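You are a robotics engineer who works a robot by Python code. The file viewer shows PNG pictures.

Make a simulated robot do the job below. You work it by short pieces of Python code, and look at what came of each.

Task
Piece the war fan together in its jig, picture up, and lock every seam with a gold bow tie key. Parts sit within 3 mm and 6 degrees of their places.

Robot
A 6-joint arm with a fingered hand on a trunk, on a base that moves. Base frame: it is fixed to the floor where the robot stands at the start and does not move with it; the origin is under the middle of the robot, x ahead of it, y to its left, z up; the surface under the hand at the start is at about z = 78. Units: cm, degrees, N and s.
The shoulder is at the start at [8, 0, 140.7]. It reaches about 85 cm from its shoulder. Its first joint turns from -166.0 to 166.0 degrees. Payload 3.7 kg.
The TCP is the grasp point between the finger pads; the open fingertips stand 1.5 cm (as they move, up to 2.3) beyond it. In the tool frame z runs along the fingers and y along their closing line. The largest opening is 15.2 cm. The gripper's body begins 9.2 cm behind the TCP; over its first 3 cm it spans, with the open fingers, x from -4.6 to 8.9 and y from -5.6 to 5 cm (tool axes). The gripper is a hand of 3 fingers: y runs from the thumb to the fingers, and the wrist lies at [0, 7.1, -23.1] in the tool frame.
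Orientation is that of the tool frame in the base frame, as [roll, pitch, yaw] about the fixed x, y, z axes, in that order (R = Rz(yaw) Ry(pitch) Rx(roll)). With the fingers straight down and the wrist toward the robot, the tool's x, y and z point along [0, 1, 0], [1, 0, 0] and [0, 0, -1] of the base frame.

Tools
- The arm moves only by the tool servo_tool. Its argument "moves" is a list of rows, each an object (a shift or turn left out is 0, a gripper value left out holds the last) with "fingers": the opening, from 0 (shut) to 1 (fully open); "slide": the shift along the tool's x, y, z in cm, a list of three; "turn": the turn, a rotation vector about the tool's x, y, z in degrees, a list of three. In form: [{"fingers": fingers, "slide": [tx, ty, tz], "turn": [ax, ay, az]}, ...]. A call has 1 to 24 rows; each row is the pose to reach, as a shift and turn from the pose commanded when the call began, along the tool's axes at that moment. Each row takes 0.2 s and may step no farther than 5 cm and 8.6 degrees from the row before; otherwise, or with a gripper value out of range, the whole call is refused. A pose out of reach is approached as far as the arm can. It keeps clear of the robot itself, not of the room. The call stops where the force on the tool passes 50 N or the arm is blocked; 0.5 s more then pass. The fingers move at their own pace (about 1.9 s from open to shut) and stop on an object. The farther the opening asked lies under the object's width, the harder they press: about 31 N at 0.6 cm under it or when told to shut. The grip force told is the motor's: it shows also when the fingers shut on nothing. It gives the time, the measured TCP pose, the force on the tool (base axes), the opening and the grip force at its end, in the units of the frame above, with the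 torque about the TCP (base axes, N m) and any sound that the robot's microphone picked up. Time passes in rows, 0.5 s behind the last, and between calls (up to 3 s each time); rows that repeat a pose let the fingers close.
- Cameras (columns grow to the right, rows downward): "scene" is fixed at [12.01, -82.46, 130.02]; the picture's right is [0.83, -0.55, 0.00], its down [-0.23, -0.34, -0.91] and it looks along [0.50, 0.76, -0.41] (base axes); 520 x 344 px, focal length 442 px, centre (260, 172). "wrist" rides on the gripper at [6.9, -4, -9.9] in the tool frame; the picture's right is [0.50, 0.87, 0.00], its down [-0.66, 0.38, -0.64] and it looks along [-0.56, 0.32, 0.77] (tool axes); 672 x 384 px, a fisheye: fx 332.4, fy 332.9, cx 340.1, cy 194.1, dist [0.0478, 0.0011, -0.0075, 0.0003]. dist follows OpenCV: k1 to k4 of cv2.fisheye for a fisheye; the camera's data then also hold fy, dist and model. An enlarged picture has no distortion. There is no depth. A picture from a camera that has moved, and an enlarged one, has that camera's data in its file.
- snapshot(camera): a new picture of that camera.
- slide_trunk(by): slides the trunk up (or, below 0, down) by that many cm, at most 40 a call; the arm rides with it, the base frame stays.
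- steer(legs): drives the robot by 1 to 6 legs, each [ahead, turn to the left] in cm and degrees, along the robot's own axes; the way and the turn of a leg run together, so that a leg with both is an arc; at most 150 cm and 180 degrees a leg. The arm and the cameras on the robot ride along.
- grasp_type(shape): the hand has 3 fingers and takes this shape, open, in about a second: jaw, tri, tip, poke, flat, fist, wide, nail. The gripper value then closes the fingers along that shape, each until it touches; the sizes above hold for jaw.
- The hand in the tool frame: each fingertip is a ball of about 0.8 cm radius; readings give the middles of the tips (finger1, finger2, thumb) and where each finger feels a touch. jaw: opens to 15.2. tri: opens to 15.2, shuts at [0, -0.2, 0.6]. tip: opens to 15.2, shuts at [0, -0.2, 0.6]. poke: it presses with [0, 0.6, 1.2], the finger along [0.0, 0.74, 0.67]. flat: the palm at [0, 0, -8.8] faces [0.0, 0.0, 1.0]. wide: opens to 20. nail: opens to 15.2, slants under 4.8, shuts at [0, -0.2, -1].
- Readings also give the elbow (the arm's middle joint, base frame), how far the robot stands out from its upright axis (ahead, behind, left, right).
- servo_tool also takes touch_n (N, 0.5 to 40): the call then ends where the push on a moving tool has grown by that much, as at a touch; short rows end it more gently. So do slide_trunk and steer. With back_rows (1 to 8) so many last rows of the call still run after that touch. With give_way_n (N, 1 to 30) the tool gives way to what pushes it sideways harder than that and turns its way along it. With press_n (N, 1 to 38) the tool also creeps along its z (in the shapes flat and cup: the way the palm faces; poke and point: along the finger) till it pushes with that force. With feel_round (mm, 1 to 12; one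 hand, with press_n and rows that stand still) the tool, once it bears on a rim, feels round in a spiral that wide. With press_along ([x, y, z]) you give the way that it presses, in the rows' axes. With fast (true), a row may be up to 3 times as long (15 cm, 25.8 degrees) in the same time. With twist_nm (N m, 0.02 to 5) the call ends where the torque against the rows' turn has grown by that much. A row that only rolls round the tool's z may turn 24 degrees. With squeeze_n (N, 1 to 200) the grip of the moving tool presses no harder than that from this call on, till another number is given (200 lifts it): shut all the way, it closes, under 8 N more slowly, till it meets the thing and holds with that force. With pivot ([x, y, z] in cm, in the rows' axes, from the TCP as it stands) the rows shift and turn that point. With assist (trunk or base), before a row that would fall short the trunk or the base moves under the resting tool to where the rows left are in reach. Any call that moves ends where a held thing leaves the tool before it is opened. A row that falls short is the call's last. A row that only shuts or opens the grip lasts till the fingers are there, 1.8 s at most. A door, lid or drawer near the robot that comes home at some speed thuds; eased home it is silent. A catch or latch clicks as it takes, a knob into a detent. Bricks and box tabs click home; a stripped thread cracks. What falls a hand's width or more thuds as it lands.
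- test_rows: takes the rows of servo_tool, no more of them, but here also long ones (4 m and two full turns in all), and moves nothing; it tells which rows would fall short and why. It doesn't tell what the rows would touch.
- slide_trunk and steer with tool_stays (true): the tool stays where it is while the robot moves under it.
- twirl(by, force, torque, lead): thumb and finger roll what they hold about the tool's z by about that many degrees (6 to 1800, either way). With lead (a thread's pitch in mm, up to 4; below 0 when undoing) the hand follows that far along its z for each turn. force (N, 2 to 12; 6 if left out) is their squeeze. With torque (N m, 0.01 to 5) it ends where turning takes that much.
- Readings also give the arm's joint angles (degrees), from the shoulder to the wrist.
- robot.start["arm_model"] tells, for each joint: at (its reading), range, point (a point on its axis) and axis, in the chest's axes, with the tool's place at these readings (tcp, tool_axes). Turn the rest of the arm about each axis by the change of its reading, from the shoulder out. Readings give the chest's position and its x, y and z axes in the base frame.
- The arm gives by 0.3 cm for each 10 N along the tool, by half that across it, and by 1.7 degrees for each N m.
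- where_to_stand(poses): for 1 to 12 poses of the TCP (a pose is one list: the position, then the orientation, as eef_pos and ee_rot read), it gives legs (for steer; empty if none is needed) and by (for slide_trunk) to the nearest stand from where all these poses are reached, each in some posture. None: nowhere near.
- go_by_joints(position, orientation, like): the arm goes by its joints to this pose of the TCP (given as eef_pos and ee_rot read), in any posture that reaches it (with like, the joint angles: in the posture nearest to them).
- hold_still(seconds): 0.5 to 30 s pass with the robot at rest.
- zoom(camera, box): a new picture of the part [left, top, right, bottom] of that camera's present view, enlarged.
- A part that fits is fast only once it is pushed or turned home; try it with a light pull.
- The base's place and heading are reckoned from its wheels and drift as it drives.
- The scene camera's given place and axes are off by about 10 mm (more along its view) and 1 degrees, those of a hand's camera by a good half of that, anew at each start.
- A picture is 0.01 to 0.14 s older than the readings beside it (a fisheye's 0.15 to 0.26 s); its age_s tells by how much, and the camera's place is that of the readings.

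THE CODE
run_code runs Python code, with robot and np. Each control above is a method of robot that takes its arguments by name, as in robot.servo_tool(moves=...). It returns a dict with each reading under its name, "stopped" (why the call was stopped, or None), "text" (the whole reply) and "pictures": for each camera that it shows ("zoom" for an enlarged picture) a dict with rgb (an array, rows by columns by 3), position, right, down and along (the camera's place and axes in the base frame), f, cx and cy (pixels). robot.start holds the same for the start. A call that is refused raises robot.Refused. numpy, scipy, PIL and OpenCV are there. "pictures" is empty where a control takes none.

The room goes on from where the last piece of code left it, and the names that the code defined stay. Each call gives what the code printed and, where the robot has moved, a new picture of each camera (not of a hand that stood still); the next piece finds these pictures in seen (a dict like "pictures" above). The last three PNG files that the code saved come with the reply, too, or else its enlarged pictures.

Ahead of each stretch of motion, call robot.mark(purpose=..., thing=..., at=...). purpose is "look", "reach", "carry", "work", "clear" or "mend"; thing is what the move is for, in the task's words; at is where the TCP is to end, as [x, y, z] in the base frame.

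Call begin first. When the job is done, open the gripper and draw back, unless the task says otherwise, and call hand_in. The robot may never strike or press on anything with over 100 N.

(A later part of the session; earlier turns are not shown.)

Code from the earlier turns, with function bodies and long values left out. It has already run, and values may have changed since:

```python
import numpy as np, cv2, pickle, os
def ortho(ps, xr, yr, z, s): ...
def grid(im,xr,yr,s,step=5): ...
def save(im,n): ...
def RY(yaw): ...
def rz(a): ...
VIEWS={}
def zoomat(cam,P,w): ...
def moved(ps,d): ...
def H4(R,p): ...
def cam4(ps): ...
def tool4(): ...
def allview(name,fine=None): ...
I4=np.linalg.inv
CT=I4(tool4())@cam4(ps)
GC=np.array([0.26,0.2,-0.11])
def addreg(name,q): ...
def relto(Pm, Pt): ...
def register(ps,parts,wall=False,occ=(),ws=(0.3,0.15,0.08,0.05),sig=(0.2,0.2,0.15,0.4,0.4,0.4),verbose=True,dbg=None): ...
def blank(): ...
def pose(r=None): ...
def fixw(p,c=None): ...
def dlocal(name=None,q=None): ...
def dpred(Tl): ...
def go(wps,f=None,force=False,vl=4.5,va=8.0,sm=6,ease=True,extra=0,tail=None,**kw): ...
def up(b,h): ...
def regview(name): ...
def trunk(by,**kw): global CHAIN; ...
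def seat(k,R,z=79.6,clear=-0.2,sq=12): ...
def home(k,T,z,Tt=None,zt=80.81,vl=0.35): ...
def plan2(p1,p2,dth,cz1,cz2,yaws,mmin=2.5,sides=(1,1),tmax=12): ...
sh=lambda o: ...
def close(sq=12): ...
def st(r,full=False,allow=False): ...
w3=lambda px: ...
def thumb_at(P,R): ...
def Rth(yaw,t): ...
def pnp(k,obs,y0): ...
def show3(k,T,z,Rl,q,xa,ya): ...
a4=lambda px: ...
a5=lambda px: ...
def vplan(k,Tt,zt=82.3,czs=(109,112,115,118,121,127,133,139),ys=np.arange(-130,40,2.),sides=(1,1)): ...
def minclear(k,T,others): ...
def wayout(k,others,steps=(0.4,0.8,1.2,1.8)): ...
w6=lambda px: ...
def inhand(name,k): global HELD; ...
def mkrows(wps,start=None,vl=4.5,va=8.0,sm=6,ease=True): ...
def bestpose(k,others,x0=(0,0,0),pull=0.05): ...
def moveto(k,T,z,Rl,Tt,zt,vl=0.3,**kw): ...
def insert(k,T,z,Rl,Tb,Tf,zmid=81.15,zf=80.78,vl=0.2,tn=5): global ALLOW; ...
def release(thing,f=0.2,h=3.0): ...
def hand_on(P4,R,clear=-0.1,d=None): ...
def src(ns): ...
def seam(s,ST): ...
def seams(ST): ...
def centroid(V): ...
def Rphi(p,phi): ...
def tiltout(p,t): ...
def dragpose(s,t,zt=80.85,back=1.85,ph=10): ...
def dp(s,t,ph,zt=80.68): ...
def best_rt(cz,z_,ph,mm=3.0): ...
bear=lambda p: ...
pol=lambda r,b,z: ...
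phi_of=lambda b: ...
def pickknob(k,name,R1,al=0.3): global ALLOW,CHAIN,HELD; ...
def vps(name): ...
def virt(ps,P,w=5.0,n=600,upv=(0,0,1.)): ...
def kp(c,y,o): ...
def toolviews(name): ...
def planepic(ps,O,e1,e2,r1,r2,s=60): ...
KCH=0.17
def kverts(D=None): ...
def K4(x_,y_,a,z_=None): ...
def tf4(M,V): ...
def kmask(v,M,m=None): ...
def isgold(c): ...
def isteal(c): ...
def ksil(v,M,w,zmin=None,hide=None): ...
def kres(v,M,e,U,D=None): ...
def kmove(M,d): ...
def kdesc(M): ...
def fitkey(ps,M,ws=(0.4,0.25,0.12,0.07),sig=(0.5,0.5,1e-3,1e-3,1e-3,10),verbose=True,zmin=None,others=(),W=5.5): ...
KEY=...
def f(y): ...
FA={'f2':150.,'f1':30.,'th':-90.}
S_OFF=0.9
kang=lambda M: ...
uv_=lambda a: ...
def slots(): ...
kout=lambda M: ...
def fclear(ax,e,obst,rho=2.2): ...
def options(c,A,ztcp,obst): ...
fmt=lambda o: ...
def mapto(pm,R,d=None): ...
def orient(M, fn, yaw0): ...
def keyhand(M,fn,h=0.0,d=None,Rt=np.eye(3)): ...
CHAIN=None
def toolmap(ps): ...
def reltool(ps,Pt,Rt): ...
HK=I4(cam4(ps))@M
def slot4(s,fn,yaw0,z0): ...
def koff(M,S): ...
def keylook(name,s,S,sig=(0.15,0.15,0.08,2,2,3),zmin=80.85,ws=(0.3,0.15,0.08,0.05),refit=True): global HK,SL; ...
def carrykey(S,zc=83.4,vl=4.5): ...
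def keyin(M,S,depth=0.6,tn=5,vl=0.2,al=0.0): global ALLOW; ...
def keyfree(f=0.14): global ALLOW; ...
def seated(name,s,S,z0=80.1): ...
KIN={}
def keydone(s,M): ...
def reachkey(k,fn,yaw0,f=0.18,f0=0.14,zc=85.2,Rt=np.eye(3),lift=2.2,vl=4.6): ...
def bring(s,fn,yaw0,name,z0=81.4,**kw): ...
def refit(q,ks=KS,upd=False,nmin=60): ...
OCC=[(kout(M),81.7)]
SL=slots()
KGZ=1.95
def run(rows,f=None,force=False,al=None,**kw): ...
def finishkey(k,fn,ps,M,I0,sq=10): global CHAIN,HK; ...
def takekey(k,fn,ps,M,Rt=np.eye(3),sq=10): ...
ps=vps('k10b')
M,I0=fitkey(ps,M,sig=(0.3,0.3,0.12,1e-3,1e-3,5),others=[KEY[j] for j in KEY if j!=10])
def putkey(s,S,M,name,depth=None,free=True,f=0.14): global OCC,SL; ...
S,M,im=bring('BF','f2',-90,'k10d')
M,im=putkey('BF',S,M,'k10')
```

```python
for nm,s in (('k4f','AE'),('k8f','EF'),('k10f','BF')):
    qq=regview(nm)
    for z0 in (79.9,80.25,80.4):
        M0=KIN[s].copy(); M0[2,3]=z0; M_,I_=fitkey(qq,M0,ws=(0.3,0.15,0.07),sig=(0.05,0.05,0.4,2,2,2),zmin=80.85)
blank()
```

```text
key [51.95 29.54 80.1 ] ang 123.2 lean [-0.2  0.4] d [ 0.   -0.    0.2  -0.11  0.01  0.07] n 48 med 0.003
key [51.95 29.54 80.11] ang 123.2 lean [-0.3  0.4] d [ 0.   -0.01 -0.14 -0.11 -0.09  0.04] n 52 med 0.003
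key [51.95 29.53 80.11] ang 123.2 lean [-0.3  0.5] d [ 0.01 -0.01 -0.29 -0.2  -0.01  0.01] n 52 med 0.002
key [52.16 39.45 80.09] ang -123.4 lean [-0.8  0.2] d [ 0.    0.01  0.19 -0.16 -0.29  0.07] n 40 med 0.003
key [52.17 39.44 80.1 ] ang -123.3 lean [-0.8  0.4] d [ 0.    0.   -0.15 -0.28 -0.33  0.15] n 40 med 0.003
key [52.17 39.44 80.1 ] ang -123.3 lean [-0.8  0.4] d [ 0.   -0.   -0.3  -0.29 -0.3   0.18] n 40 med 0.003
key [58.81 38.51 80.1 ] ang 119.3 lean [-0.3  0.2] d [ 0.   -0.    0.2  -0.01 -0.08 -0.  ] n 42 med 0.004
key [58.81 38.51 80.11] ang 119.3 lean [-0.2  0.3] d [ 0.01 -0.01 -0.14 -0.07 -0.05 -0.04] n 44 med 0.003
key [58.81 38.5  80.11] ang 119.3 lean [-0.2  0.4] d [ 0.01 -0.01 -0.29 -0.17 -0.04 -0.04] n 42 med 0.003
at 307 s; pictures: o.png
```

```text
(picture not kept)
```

```python
ps,M,I=reachkey(9,'f2',154)
assert I['n']>35 and I['med']<0.02
M,im0=takekey(9,'f2',ps,M)
S,M,im=bring('BD','f2',-87,'k9d'); save(np.hstack([im0,im]),'o.png')
```

```text
rows 22 margin 6.3 Dmax 59.0 elbow z 102 jump 5 q_end [  17.   26.    0.   80.  -42. -107.  -94.]
t 311.3 pos [ 54.01 -19.61  82.93] rot [-1.800e+02  1.000e-01  1.541e+02] F [0.4, 0.4, 0.0] w 2.96 gf 0.1 cz 131.27 
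  err [-0.18  0.05  0.09] [-0.1 -0.1 -0.2] | chain [-0.07 -0.01  0.13] [-0.2 -0.2 -0.3] [17.3, 25.9, 0.0, 80.2, -41.9, -107.7, -94.0]
[[1.86, 1.06, 0.59], [-1.88, 1.14, 0.63], [-0.06, -2.21, 0.68]] None
key [ 52.84 -19.88  78.42] ang 3.7 lean [ 0. -0.] d [-0.08 -0.08 -0.15  0.    0.   -0.62] n 85 med 0.006
rows 7 margin 7.8 Dmax 52.4 elbow z 102 jump 1 q_end [  17.   26.    0.   75.  -41. -104.  -90.]
t 312.8 pos [ 54.15 -19.77  80.24] rot [-1.799e+02  1.000e-01  1.536e+02] F [0.4, 0.2, -0.1] w 2.96 gf 0.0 cz 131.27 
  err [ 0.05 -0.02 -0.14] [-0.2  0.  -0.1] | chain [ 0.01 -0.03 -0.05] [-0.3 -0.1 -0.3] [17.4, 25.9, 0.0, 74.3, -40.9, -103.5, -89.7]
key [ 52.91 -19.92  78.28] ang 3.5 lean [ 0. -0.] d [ 0.07 -0.04 -0.14  0.    0.   -0.2 ] n 78 med 0.003
hand in key [0.89 0.02 1.83]
t 314.5 pos [ 54.23 -19.8   80.51] rot [-179.9    0.2  153.6] F [-0.2, -0.17, 0.39] w 1.38 gf 10.1 cz 131.27 
[[1.11, 0.58, 0.54], [-1.0, 0.63, 0.42], [-0.01, -1.39, 0.53]] [[0.69, 0.23, 0.56], [-0.47, 0.38, 0.44], [0.2, -0.77, 0.49]]
key [ 53.05 -19.99  78.31] ang 3.5 lean [ 0.1 -0.2] d [ 0.14 -0.08  0.03  0.24  0.11 -0.02] n 49 med 0.011
hand in key [0.82 0.08 2.06]
rows 22 margin 6.6 Dmax 56.8 elbow z 102 jump 4 q_end [ -36.   40.    0.   55.  -24.  -62. -141.]
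t 318.8 pos [64.55 26.01 85.69] rot [ 1.799e+02  1.000e-01 -9.660e+01] F [0.1, -0.2, 0.4] w 0.29 gf 0.2 cz 131.42 stopped in row 20: the held thing left the tool; the commanded pose is now the measured one
Traceback (most recent call last):
  File "code169", line 19, in carrykey
    run(rows); print(cur['fingertips'],cur.get('touch'))
    ~~~^^^^^^
  File "code178", line 5, in run
    def run(rows,f=None,force=False,al=None,**kw): return _run(rows,f,force,al=(0.5 if len(rows)>9 else 0.0) if al is None else al,**kw)
                                                          ~~~~^^^^^^^^^^^^^^^^^^^^^^^^^^^^^^^^^^^^^^^^^^^^^^^^^^^^^^^^^^^^^^^^^^^^^^^^^^
  File "code67", line 19, in run
    st(r); p,R=pose(); e=lambda s:((p-s[0]).round(2),np.degrees(Rot.from_matrix(R@s[1].T).as_rotvec()).round(1))
    ~~^^^
  File "code74", line 6, in st
    if r['stopped'] and not (allow or ALLOW): blank(); raise RuntimeError('stopped: '+r['stopped'])
                                                       ^^^^^^^^^^^^^^^^^^^^^^^^^^^^^^^^^^^^^^^^^^^^
RuntimeError: stopped: stopped in row 20: the held thing left the tool; the commanded pose is now the measured one
at 319 s; pictures: scene, wrist, o.png
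```

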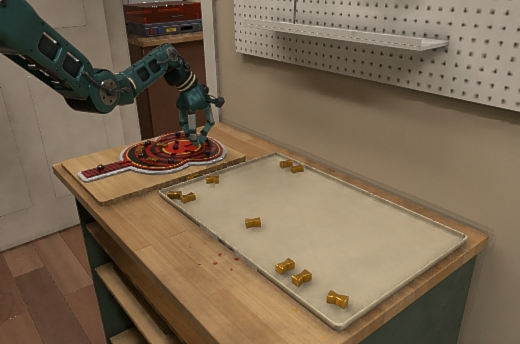

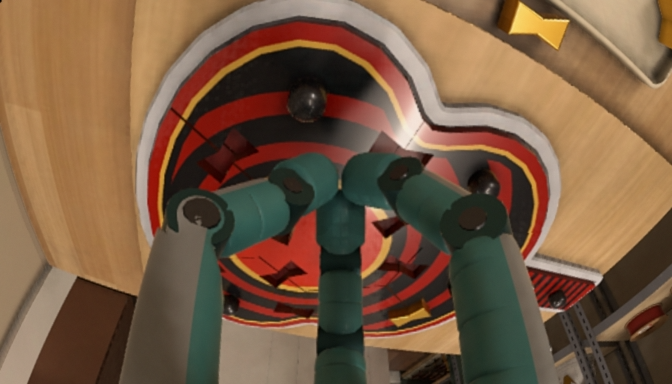

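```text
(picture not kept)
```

```python
CHAIN=None
ps=moved(allview('k9m'),dpred(tool4())); q,d=register(ps,list('ABCDEFGH'),wall=True); addreg('k9m',q); OCC=[]; refit(q)
im=grid(ortho(q,(50,70),(8,26),79.0,45),(50,70),(8,26),45,2); save(im,'o.png')
zk=zoomat('scene',np.array([60,16,79.]),70); save(cv2.resize(zk['rgb'],None,fx=2,fy=2,interpolation=cv2.INTER_CUBIC),'e.png'); print(q[0]['position'])
```

```text
reg [-0.088  0.352 -0.057 -0.333 -0.093  0.054] n [66, 98, 67, 131, 28, 46, 52, 17, 0, 314] med 0.006
A [0.03 0.   0.21] 79 | B [-0. -0. -0.] 124 | C [ 0.09 -0.06  0.11] 61 | D [0.01 0.   0.07] 163 | E [0.01 0.   0.04] 49 | F [ 0.    0.01 -0.06] 87 | G [-0.02  0.01  0.09] 62 | H [-0.   -0.01  0.  ] 18 | 
[68.09038158 18.39896826 95.52499597]
at 319 s; pictures: o.png, e.png
```

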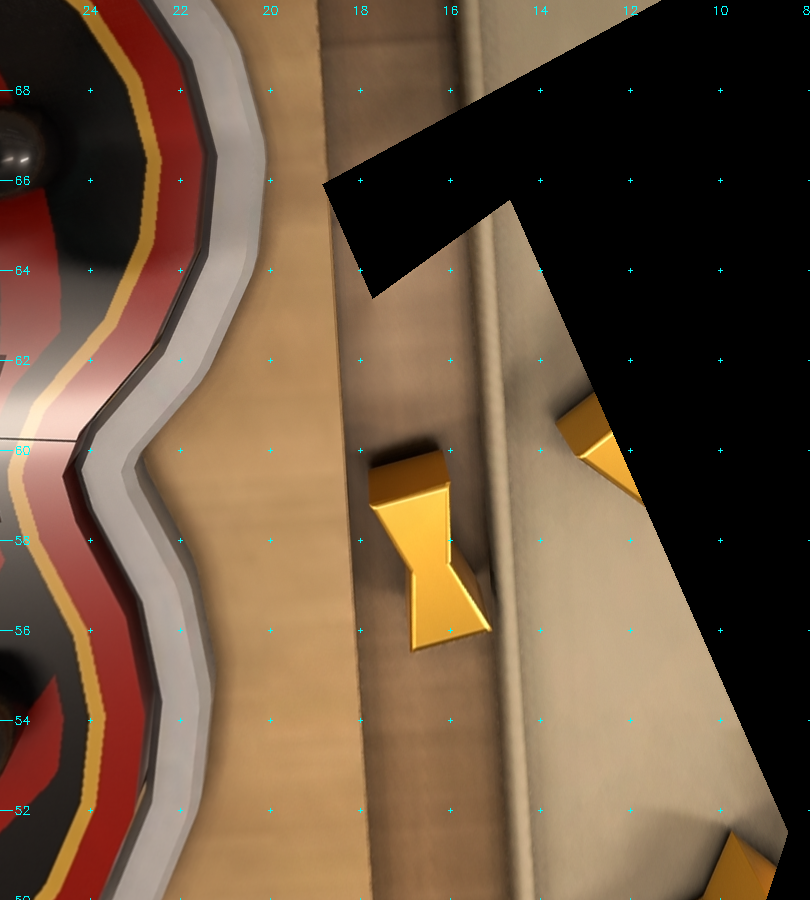

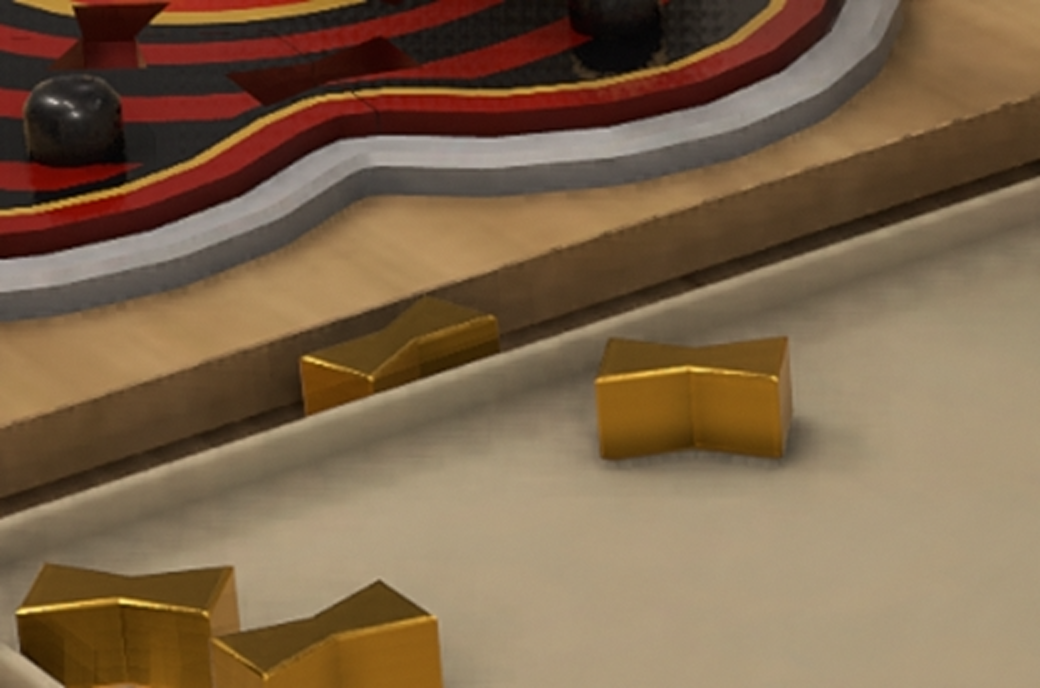

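```python
M9,I=fitkey(q,K4(57.8,16.6,15,78.17),ws=(0.6,0.4,0.2,0.08),sig=(0.5,0.5,0.1,1,1,10)); im9=I['im']
KGZ=1.82
def finishkey(k,fn,ps,M,I0,sq=10):
    global HK,CHAIN
    oth=[KEY[j] for j in KEY if j!=k]; h=tf4(I4(M),toolmap(ps)[:3,3]); print('hand in key',h.round(2)); assert 1.6<h[2]<2.35 and abs(h[1])<0.45 and abs(h[0]-S_OFF)<0.45
    dz=h[2]-KGZ
    if dz>0.08:
        mv=[{'slide':[0,0,float(dz)]}]+[{'slide':[0,0,float(dz)],'fingers':0}]*3; r=st(robot.servo_tool(moves=mv,squeeze_n=sq))
        if CHAIN is not None: CHAIN=(CHAIN[0]+CHAIN[1]@[0,0,dz],CHAIN[1])
        print(r['fingertips'],r.get('touch'))
    else: r=close(sq)
    ps=moved(allview('k%dc'%k,[200,0,480,280]),dpred(tool4())); M,I=fitkey(ps,M,ws=(0.3,0.15,0.07),sig=(0.3,0.3,0.06,1,1,5),others=oth)
    HK=I4(cam4(ps))@M; h=tf4(I4(M),toolmap(ps)[:3,3]); print('hand in key',h.round(2),'contacts at',[round(h[2]-t[2],2) for t in r['touch'] if t is not None]); KEY.pop(k)
    assert r['grip_force']>5 and all(t is not None for t in r['touch']) and h[2]<1.96
    return M,np.hstack([I0['im'],I['im']])
def takekey(k,fn,ps,M,Rt=np.eye(3),sq=10):
    b=reltool(ps,tf4(M,np.array([S_OFF,0,KGZ-0.13])),Rt@RY(kang(M)+FA[fn]))
    r=go([up(b,1.0),b],vl=0.7,sm=0,extra=1,al=0.3); assert not r.get('touch') and r['wrist_force'][2]<3,r.get('touch')
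    ps=moved(allview('k%db'%k,[200,0,480,280]),dpred(tool4())); M,I0=fitkey(ps,M,sig=(0.3,0.3,0.12,1e-3,1e-3,5),others=[KEY[j] for j in KEY if j!=k])
    return finishkey(k,fn,ps,M,I0,sq)
ps,M,I=reachkey(3,'th',-126,lift=0,f0=0.18,zc=85.4)
M9b,I9=fitkey(ps,M9,ws=(0.4,0.2,0.08),sig=(0.5,0.5,0.1,1,1,10))
save(np.hstack([im9,I9['im'],I['im']]),'o.png')
```

```text
key [57.79 16.51 78.07] ang 15.6 lean [0.4 0.4] d [-0.   -0.09 -0.1  -0.44  0.45  0.61] n 83 med 0.006
rows 7 margin 28.5 Dmax 54.7 elbow z 102 jump 5 q_end [ -21.   26.    0.   79.  -33.  -82. -125.]
t 320.6 pos [62.11 11.6  82.67] rot [-179.9   -0.2 -126.3] F [0.1, 0.6, 0.2] w 2.63 gf 0.2 cz 131.33 
  err [ 0.01  0.31 -0.01] [-0.3  0.   0.1] | chain [-21.0, 26.3, 0.0, 78.8, -33.3, -82.3, -125.0]
[[1.91, 1.07, 0.61], [-1.89, 1.17, 0.61], [-0.05, -2.24, 0.62]] None
key [61.17 12.03 78.49] ang -36.2 lean [ 0. -0.] d [-0.02  0.13 -0.08  0.    0.    0.17] n 68 med 0.006
key [57.77 16.74 78.06] ang 19.9 lean [0.2 0.4] d [-0.02  0.23 -0.01  0.04 -0.23  4.3 ] n 44 med 0.002
at 321 s; pictures: scene, wrist, o.png
```

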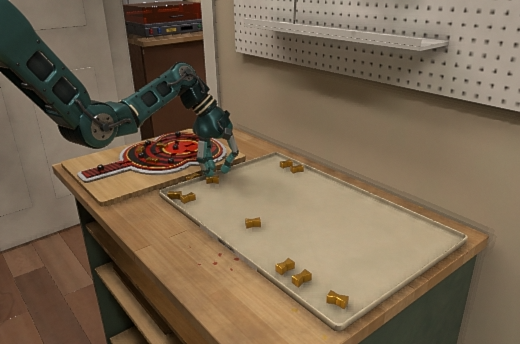

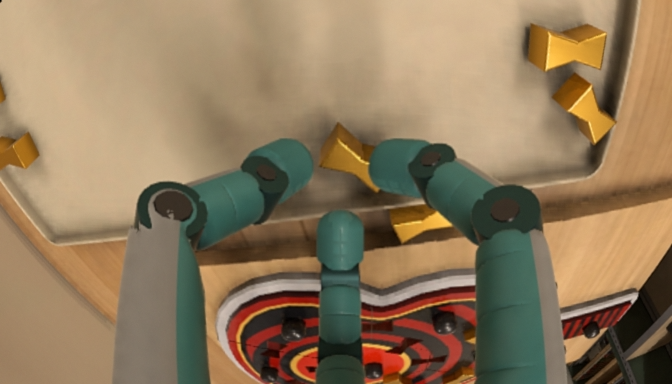

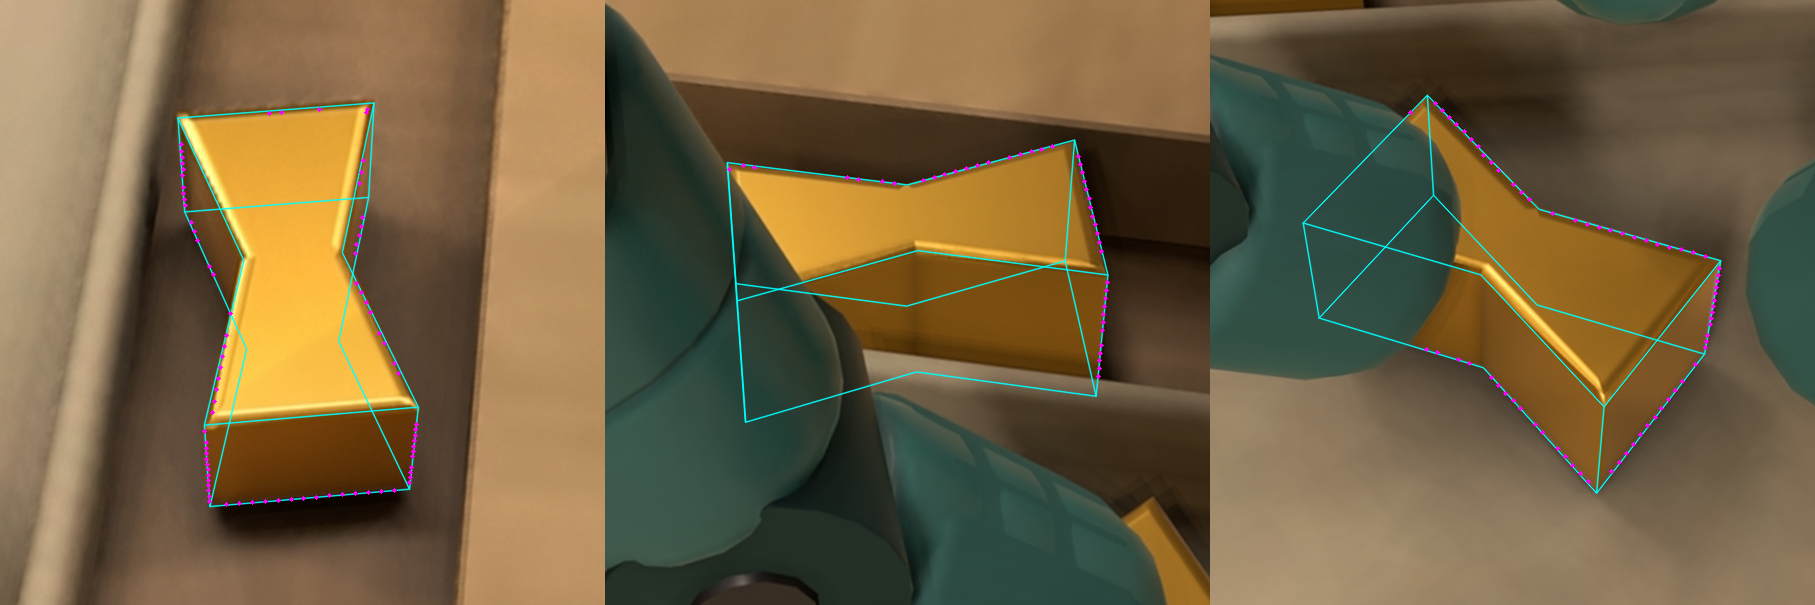

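```python
M,im0=takekey(3,'th',ps,M); save(im0,'o.png')
```

```text
rows 6 margin 33.3 Dmax 52.4 elbow z 102 jump 1 q_end [ -21.   26.    0.   75.  -33.  -78. -123.]
t 321.8 pos [62.07 11.26 80.28] rot [-1.799e+02  1.000e-01 -1.264e+02] F [0.1, 1.3, -0.2] w 2.64 gf 0.1 cz 131.33 
  err [-0.01 -0.16  0.01] [ 0.  -0.2 -0.2] | chain [-0.01 -0.16  0.01] [ 0.  -0.2 -0.2] [-20.5, 25.4, 0.0, 75.1, -33.4, -78.0, -122.6]
key [61.2  11.95 78.44] ang -36.3 lean [ 0. -0.] d [ 0.03 -0.09 -0.05  0.    0.   -0.09] n 83 med 0.004
hand in key [ 0.92 -0.09  1.73]
t 323.4 pos [62.04 11.25 80.21] rot [-179.9    0.2 -126.4] F [0.0, 0.12, 0.14] w 0.92 gf 9.9 cz 131.33 
[[1.16, 0.68, 0.61], [-1.13, 0.65, 0.58], [-0.01, -0.97, 0.62]] [[0.64, 0.53, 0.57], [-0.6, 0.53, 0.58], [0.02, -0.56, 0.6]]
key [61.06 12.02 78.44] ang -36.0 lean [ 0.1 -0.3] d [-0.13  0.07 -0.    0.34  0.13  0.33] n 33 med 0.006
hand in key [ 1.04 -0.1   1.66] contacts at [np.float64(1.09), np.float64(1.08), np.float64(1.06)]
at 323 s; pictures: scene, wrist, o.png
```

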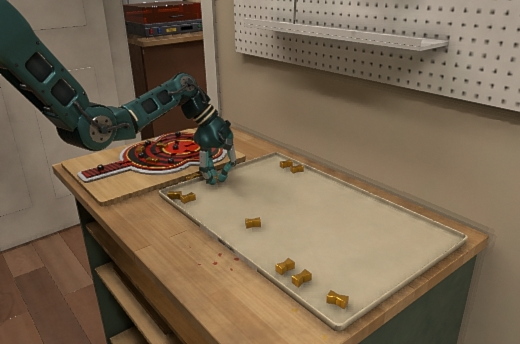

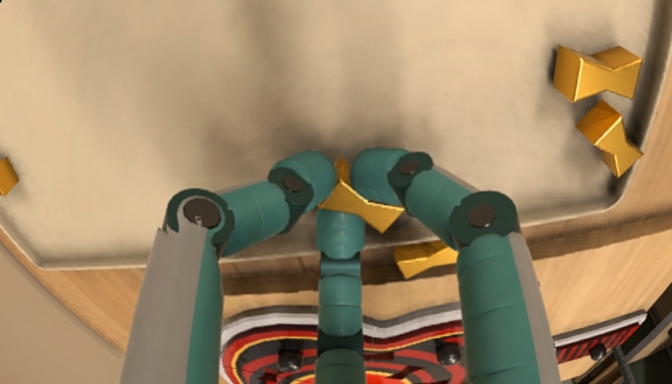

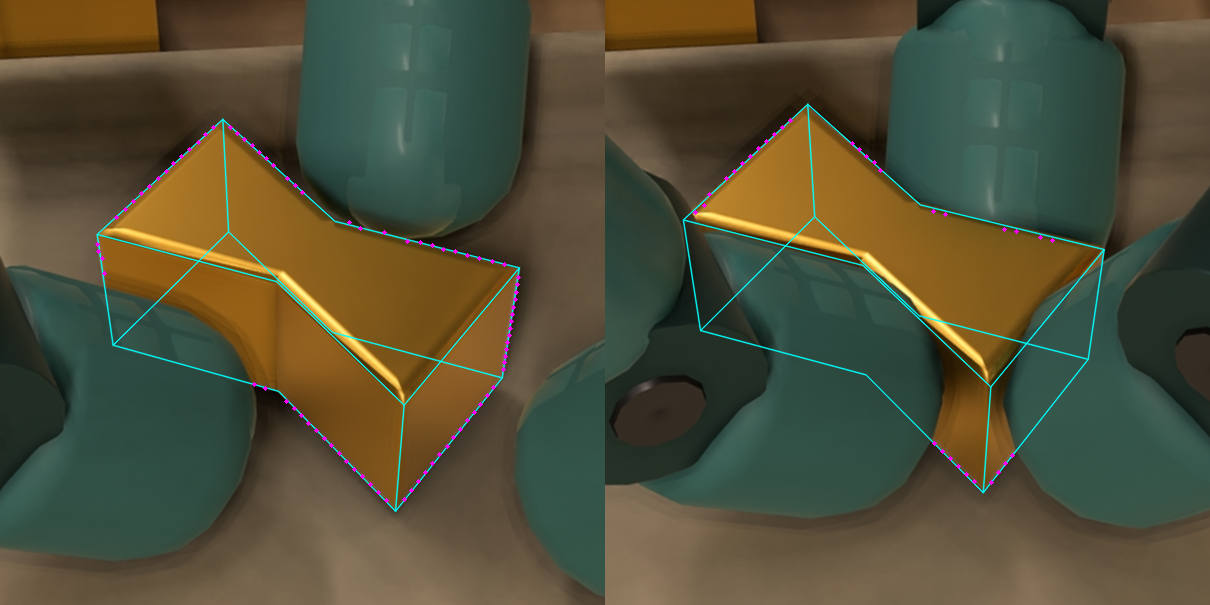

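```python
def putkey(s,S,M,name,depth=None,free=True,f=0.14):
    global SL,OCC
    hz=tf4(I4(HK),(I4(CT)@np.r_[GC,1])[:3])[2]; depth=depth or min(0.6,hz-1.30)
    robot.mark(purpose='work',thing='gold bow tie key',at=(pose()[0]-[0,0,M[2,3]-80.97+depth]).round(1).tolist())
    if np.linalg.norm((M-S)[:2,3])>0.25:
        go([relto(M,H4(S[:3,:3],np.r_[S[:2,3],81.2]))],vl=0.25,extra=1); q,M,im=keylook(name+'d2',s,S)
    r=keyin(M,S,depth); q,M,im=keylook(name+'e',s,S)
    OCC=[(kout(M),82.0)]; refit(q,s,upd=True); SL=slots(); c,A=SL[s][:2]; S=H4(rz(kang(S)+(A-kang(S)+90)%180-90),np.r_[c,81.4]); print(koff(M,S))
    D=I4(S)@M; ok=(M[2,3]-KCH-80.8<-0.26) and abs(D[0,3])<0.15 and abs(D[1,3])<0.15 and np.linalg.norm(D[:2,2])<0.08
    if not (ok and free): print('NOT RELEASED'); return M,im
    keyfree(f); q,M,im2=seated(name+'f',s,S); OCC=[(kout(M),81.7)]; refit(q,upd=True); SL=slots()
    if M[2,3]<80.2: keydone(s,M); print('SEATED',list(KIN))
    return M,np.hstack([im,im2])
S,M,im=bring('BE','th',-91,'k3d'); save(im,'o.png')
```

```text
rows 12 margin 26.9 Dmax 55.0 elbow z 102 jump 5 q_end [ -45.   35.    0.   64.  -30.  -71. -131.]
t 326.3 pos [57.01 33.98 82.98] rot [-179.8    0.   -91.5] F [0.1, -0.4, -0.1] w 0.92 gf 10.4 cz 131.33 
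  err [ 0.04 -0.12 -0.14] [ 0.1  0.2 -0. ] | chain [ 0.04 -0.2  -0.18] [ 0.1  0.  -0.1] [-44.4, 35.1, 0.0, 63.8, -29.4, -71.0, -131.3]
[[1.16, 0.68, 0.61], [-1.13, 0.65, 0.58], [-0.01, -0.97, 0.62]] [[0.61, 0.55, 0.65], [-0.69, 0.45, 0.58], [-0.01, -0.61, 0.59]]
key [55.93 34.19 81.35] ang -0.7 lean [-0.1 -0.4] d [-0.01 -0.03 -0.02  0.3  -0.16  0.45] n 15 med 0.003
reg [-0.04 -0.05  0.11  0.05 -0.08 -0.04] along 0.01 across -0.18 bottom over top 0.38 turn 0.4 lean [-0.1 -0.4] | hand in key [ 1.05 -0.08  1.68]
at 326 s; pictures: scene, wrist, o.png
```

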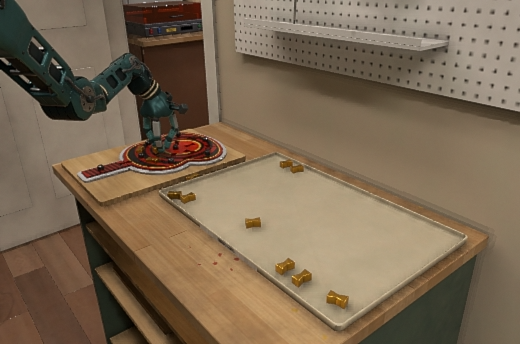

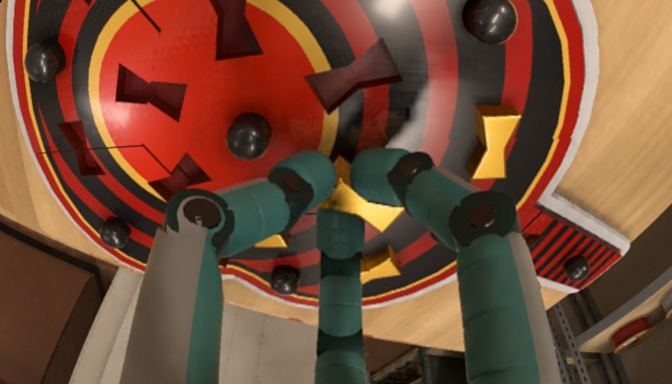

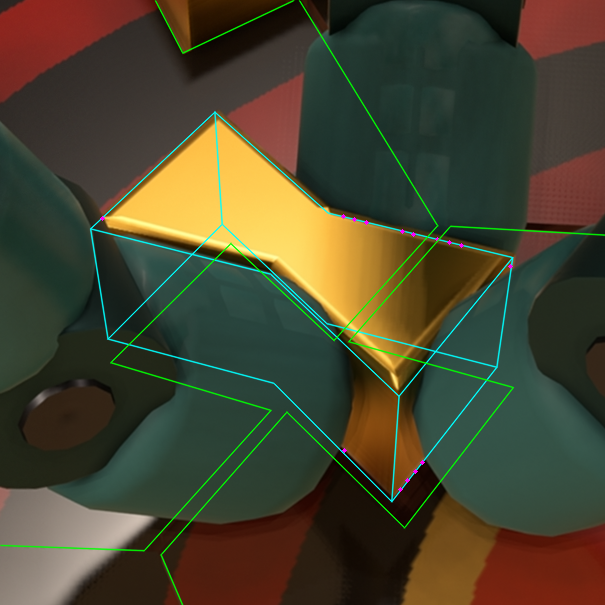

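```python
M,im=putkey('BE',S,M,'k3'); save(im,'o.png')
```

```text
rows 6 margin 23.7 Dmax 55.7 elbow z 106 jump 1 q_end [ -45.   36.    0.   61.  -30.  -70. -130.]
t 327.6 pos [56.93 34.19 82.36] rot [-179.5   -0.7  -92.1] F [0.3, -0.1, -0.1] w 0.93 gf 10.3 cz 131.33 
  err [-0.07  0.02  0.14] [-0.3 -0.3 -0.2] | chain [-0.03 -0.18 -0.04] [-0.2 -0.2 -0.3] [-45.0, 35.7, 0.0, 61.3, -30.8, -70.2, -129.5]
[[1.16, 0.68, 0.61], [-1.13, 0.65, 0.58], [-0.01, -0.97, 0.62]] [[0.59, 0.43, 0.56], [-0.59, 0.52, 0.63], [0.0, -0.64, 0.65]] None
key [55.76 34.43 80.7 ] ang -1.2 lean [-0.2  0.2] d [-0.01 -0.01 -0.    0.01 -0.02  0.06] n 10 med 0.001
reg [-0.1  -0.02  0.06  0.09  0.01 -0.02] along -0.16 across 0.05 bottom over top -0.27 turn -0.1 lean [-0.2  0.2] | hand in key [ 1.06 -0.07  1.68]
B [ 0.   -0.    0.01] 155 | E [-0.    0.01 -0.17] 44 | 
along -0.16 across 0.05 bottom over top -0.27 turn -0.1 lean [-0.2  0.2]
NOT RELEASED
at 328 s; pictures: scene, wrist, o.png
```

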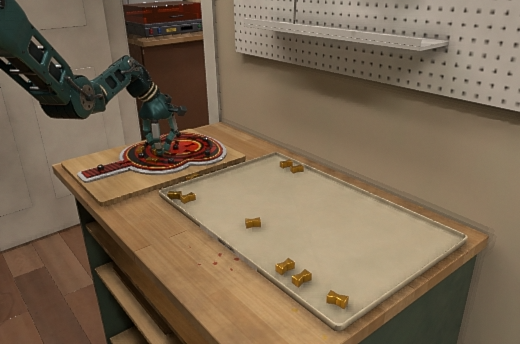

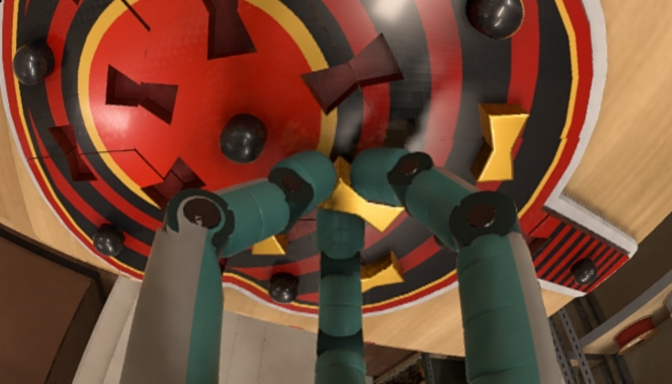

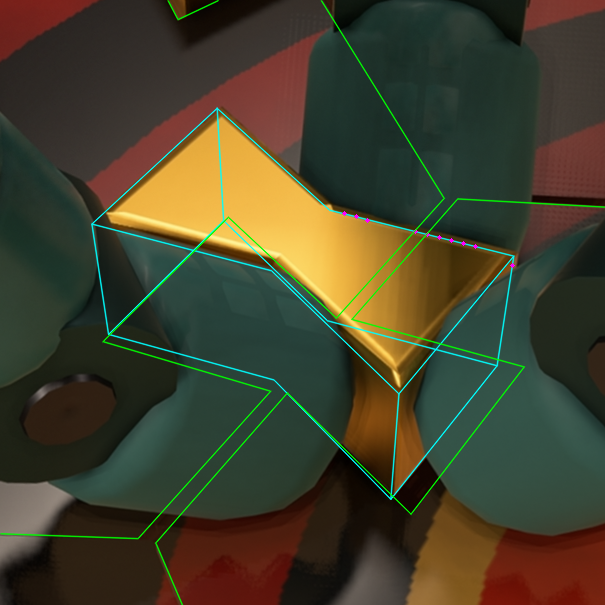

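```python
def finishput(s,S,M,name,f=0.14):
    global OCC,SL
    keyfree(f); q,M,im2=seated(name+'f',s,S); OCC=[(kout(M),81.7)]; refit(q,upd=True); SL=slots()
    if M[2,3]<80.2: keydone(s,M); print('SEATED',list(KIN))
    return M,im2
ALLOW=True; go([relto(M,H4(S[:3,:3],np.r_[S[:2,3]-[0.03,0],80.97-0.42]))],vl=0.12,extra=1,touch_n=5); ALLOW=False
q,M,im=keylook('k3e2','BE',S); D=I4(S)@M
assert M[2,3]<80.7 and abs(D[0,3])<0.15 and abs(D[1,3])<0.15
M,im2=finishput('BE',S,M,'k3'); save(np.hstack([im,im2]),'o.png')
```

```text
rows 3 margin 23.6 Dmax 55.7 elbow z 106 jump 0 q_end [ -45.   36.    0.   61.  -30.  -70. -130.]
t 328.4 pos [57.02 34.26 82.33] rot [-179.9   -0.2  -92. ] F [-0.7, 1.0, 3.5] w 0.96 gf 10.6 cz 131.4 
  err [-0.05  0.13  0.12] [ 0.3  0.1 -0. ] | chain [-0.08 -0.05  0.09] [ 0.1 -0.1 -0.3] [-44.6, 35.9, 0.0, 60.7, -30.1, -69.6, -129.6]
key [55.9  34.42 80.58] ang -1.2 lean [ 0.1 -0.2] d [-0.    0.01  0.    0.02  0.02 -0.07] n 10 med 0.001
reg [-0.03 -0.09 -0.02 -0.03 -0.04 -0.02] along -0.02 across 0.05 bottom over top -0.39 turn -0.1 lean [ 0.1 -0.2] | hand in key [ 1.06 -0.08  1.68]
t 329.9 pos [57.06 34.23 82.32] rot [-179.8   -0.3  -92.1] F [-0.56, 0.11, 3.03] w 2.47 gf 10.1 cz 131.4 
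[[1.62, 0.96, 0.59], [-1.68, 0.98, 0.6], [-0.02, -1.9, 0.42]] [None, None, [-0.13, -2.03, 1.43]] []
t 330.6 pos [57.06 34.19 82.18] rot [-179.9   -0.3  -92.1] F [-0.37, 0.26, 0.41] w 2.11 gf 3.9 cz 131.38 
[[1.31, 0.68, 0.36], [-1.25, 0.74, 0.26], [0.03, -1.31, 0.41]] [[0.67, 0.51, 0.46], [-0.58, 0.44, 0.52], [-0.02, -0.6, 0.51]]
Traceback (most recent call last):
  File "code189", line 10, in <module>
    M,im2=finishput('BE',S,M,'k3'); save(np.hstack([im,im2]),'o.png')
          ~~~~~~~~~^^^^^^^^^^^^^^^
  File "code189", line 4, in finishput
    keyfree(f); q,M,im2=seated(name+'f',s,S); OCC=[(kout(M),81.7)]; refit(q,upd=True); SL=slots()
    ~~~~~~~^^^
  File "code171", line 7, in keyfree
    ALLOW=False; assert r['grip_force']<1
                        ^^^^^^^^^^^^^^^^^
AssertionError
at 331 s; pictures: scene, wrist, 2288_zoom.png, 2289_zoom.png, 2290_zoom.png
```

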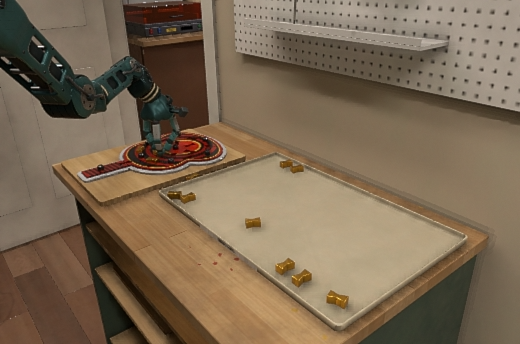

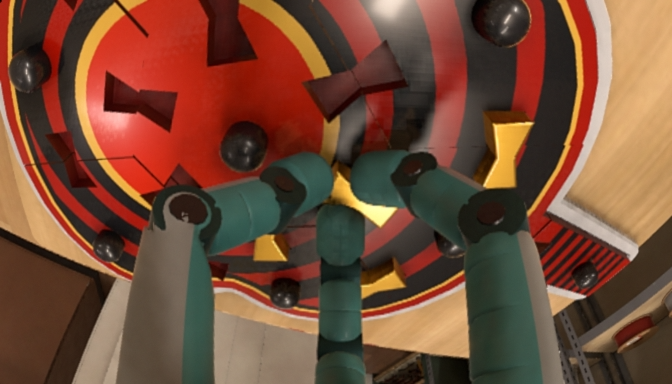

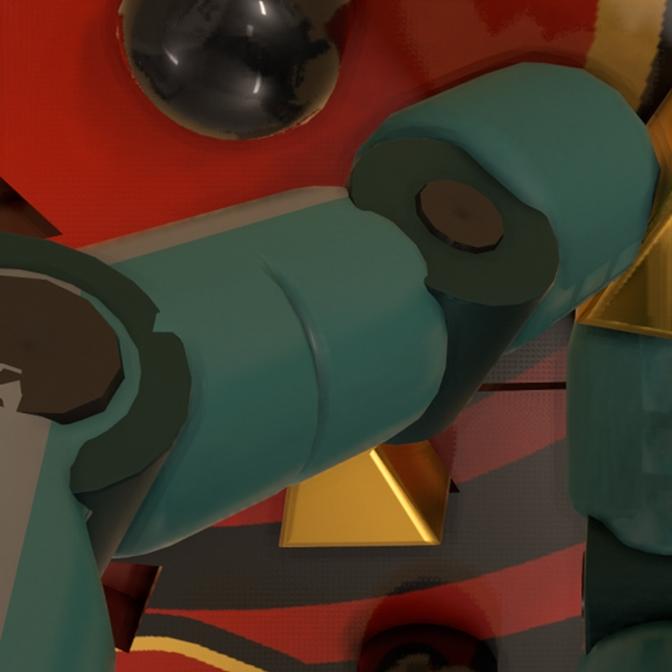

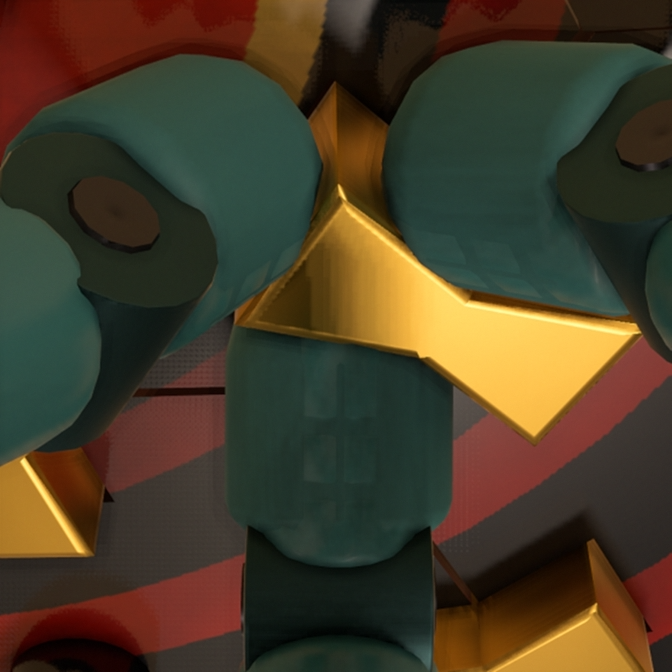

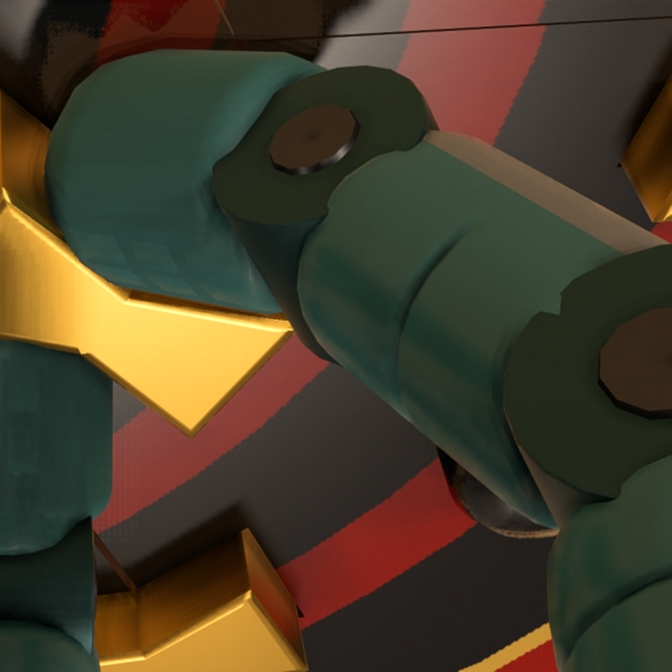

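```python
def keyfree(f=0.14,rise=None):
    global ALLOW,CHAIN
    p,R=pose(); robot.mark(purpose='clear',thing='gold bow tie key',at=(p+[0,0,3]).round(1).tolist())
    if rise is None: rise=float(np.clip(82.45-toolmap(moved([fixw(VIEWS[list(VIEWS)[-1]]['ps'][0])],dlocal()))[2,3],0,0.3)); rise=0 if rise<0.05 else rise
    mv=[{'fingers':f,'slide':[0,0,-rise*0.3]},{'fingers':f,'slide':[0,0,-rise]}] if rise else [{'fingers':f}]
    ALLOW=True; r=st(robot.servo_tool(moves=mv)); ALLOW=False; print('rise %.2f'%rise,r['fingertips'],r.get('touch'))
    if CHAIN is not None: CHAIN=None if r['stopped'] else (CHAIN[0]+CHAIN[1]@[0,0,-rise],CHAIN[1])
    assert r['grip_force']<1
keyfree(0.175,rise=0.35)
q,M,im2=seated('k3f','BE',S); OCC=[(kout(M),81.7)]; refit(q,upd=True); SL=slots(); save(im2,'o.png')
```

```text
t 331.5 pos [57.04 34.16 82.44] rot [-180.    -0.4  -92.1] F [-0.3, 0.0, 0.0] w 2.53 gf 0.0 cz 131.38 
rise 0.35 [[1.35, 0.78, 0.38], [-1.42, 0.8, 0.4], [-0.02, -1.59, 0.34]] None
key [55.93 34.38 80.09] ang -1.2 lean [-0.3  0.1] d [ 0.01  0.01 -0.01 -0.1  -0.3  -0.06] n 14 med 0.002
along 0.01 across 0.00 bottom over top -0.88 turn -0.1 lean [-0.3  0.1]
A [ 0.03 -0.    0.27] 110 | B [0.   0.   0.05] 153 | C [-0.   -0.01 -0.06] 269 | D [0.01 0.01 0.15] 123 | E [-0.    0.01  0.05] 37 | F [ 0.   -0.01 -0.04] 56 | G [-0.01  0.02  0.12] 90 | H [-0.01 -0.13  0.03] 58 |
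at 332 s; pictures: scene, wrist, o.png
```

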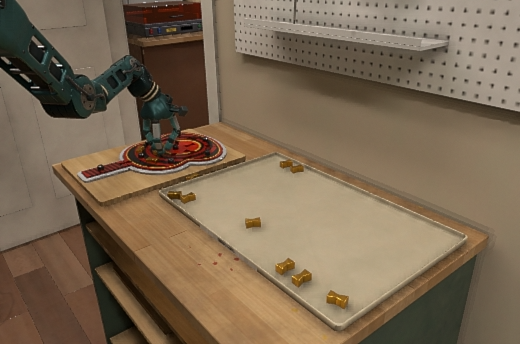

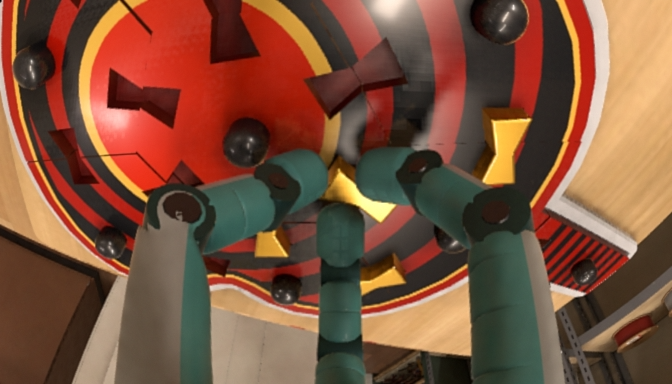

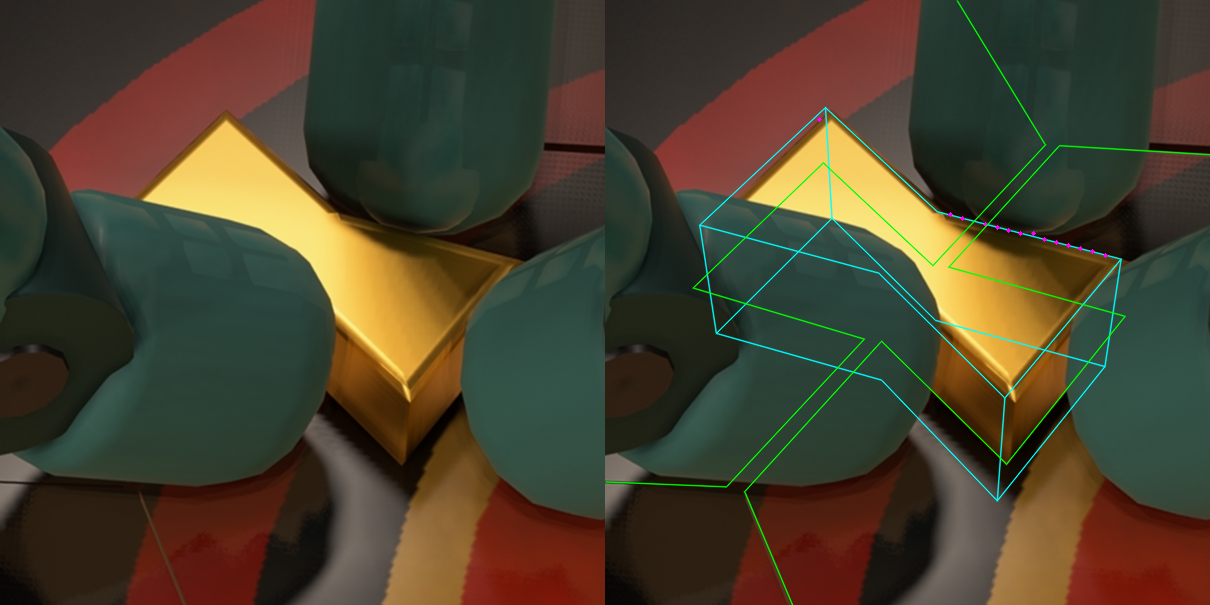

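```python
keydone('BE',M)
for nm in ('k3a','k3b'):
    M9b,I9=fitkey(vps(nm),K4(57.8,16.7,20,78.1),ws=(0.4,0.2,0.08),sig=(0.5,0.5,0.1,1,1,10))
vs=[]
for nm in ('k3a','vD2','vA4','k9m'):
    pv=vps(nm); print(nm,pv[0]['position'].round(1))
    e1=np.r_[uv_(3.3),0]; vs.append(planepic(pv,(0,0,79.3),(0,-1,0),(-1,0,0),(-20,-12),(-64,-52),s=55))
save(np.hstack(vs),'o.png')
```

```text
key [57.78 16.73 78.08] ang 19.5 lean [-0.1  0. ] d [-0.02  0.03 -0.02 -0.   -0.1  -0.52] n 38 med 0.002
key [57.82 16.63 78.05] ang 19.3 lean [-0.2 -0. ] d [ 0.01 -0.07 -0.05  0.01 -0.21 -0.69] n 62 med 0.004
k3a [61.1  3.1 92.6]
vD2 [74.8 21.5 98.4]
vA4 [55.7 33.9 90.8]
k9m [68.1 18.4 95.5]
at 332 s; pictures: o.png
```

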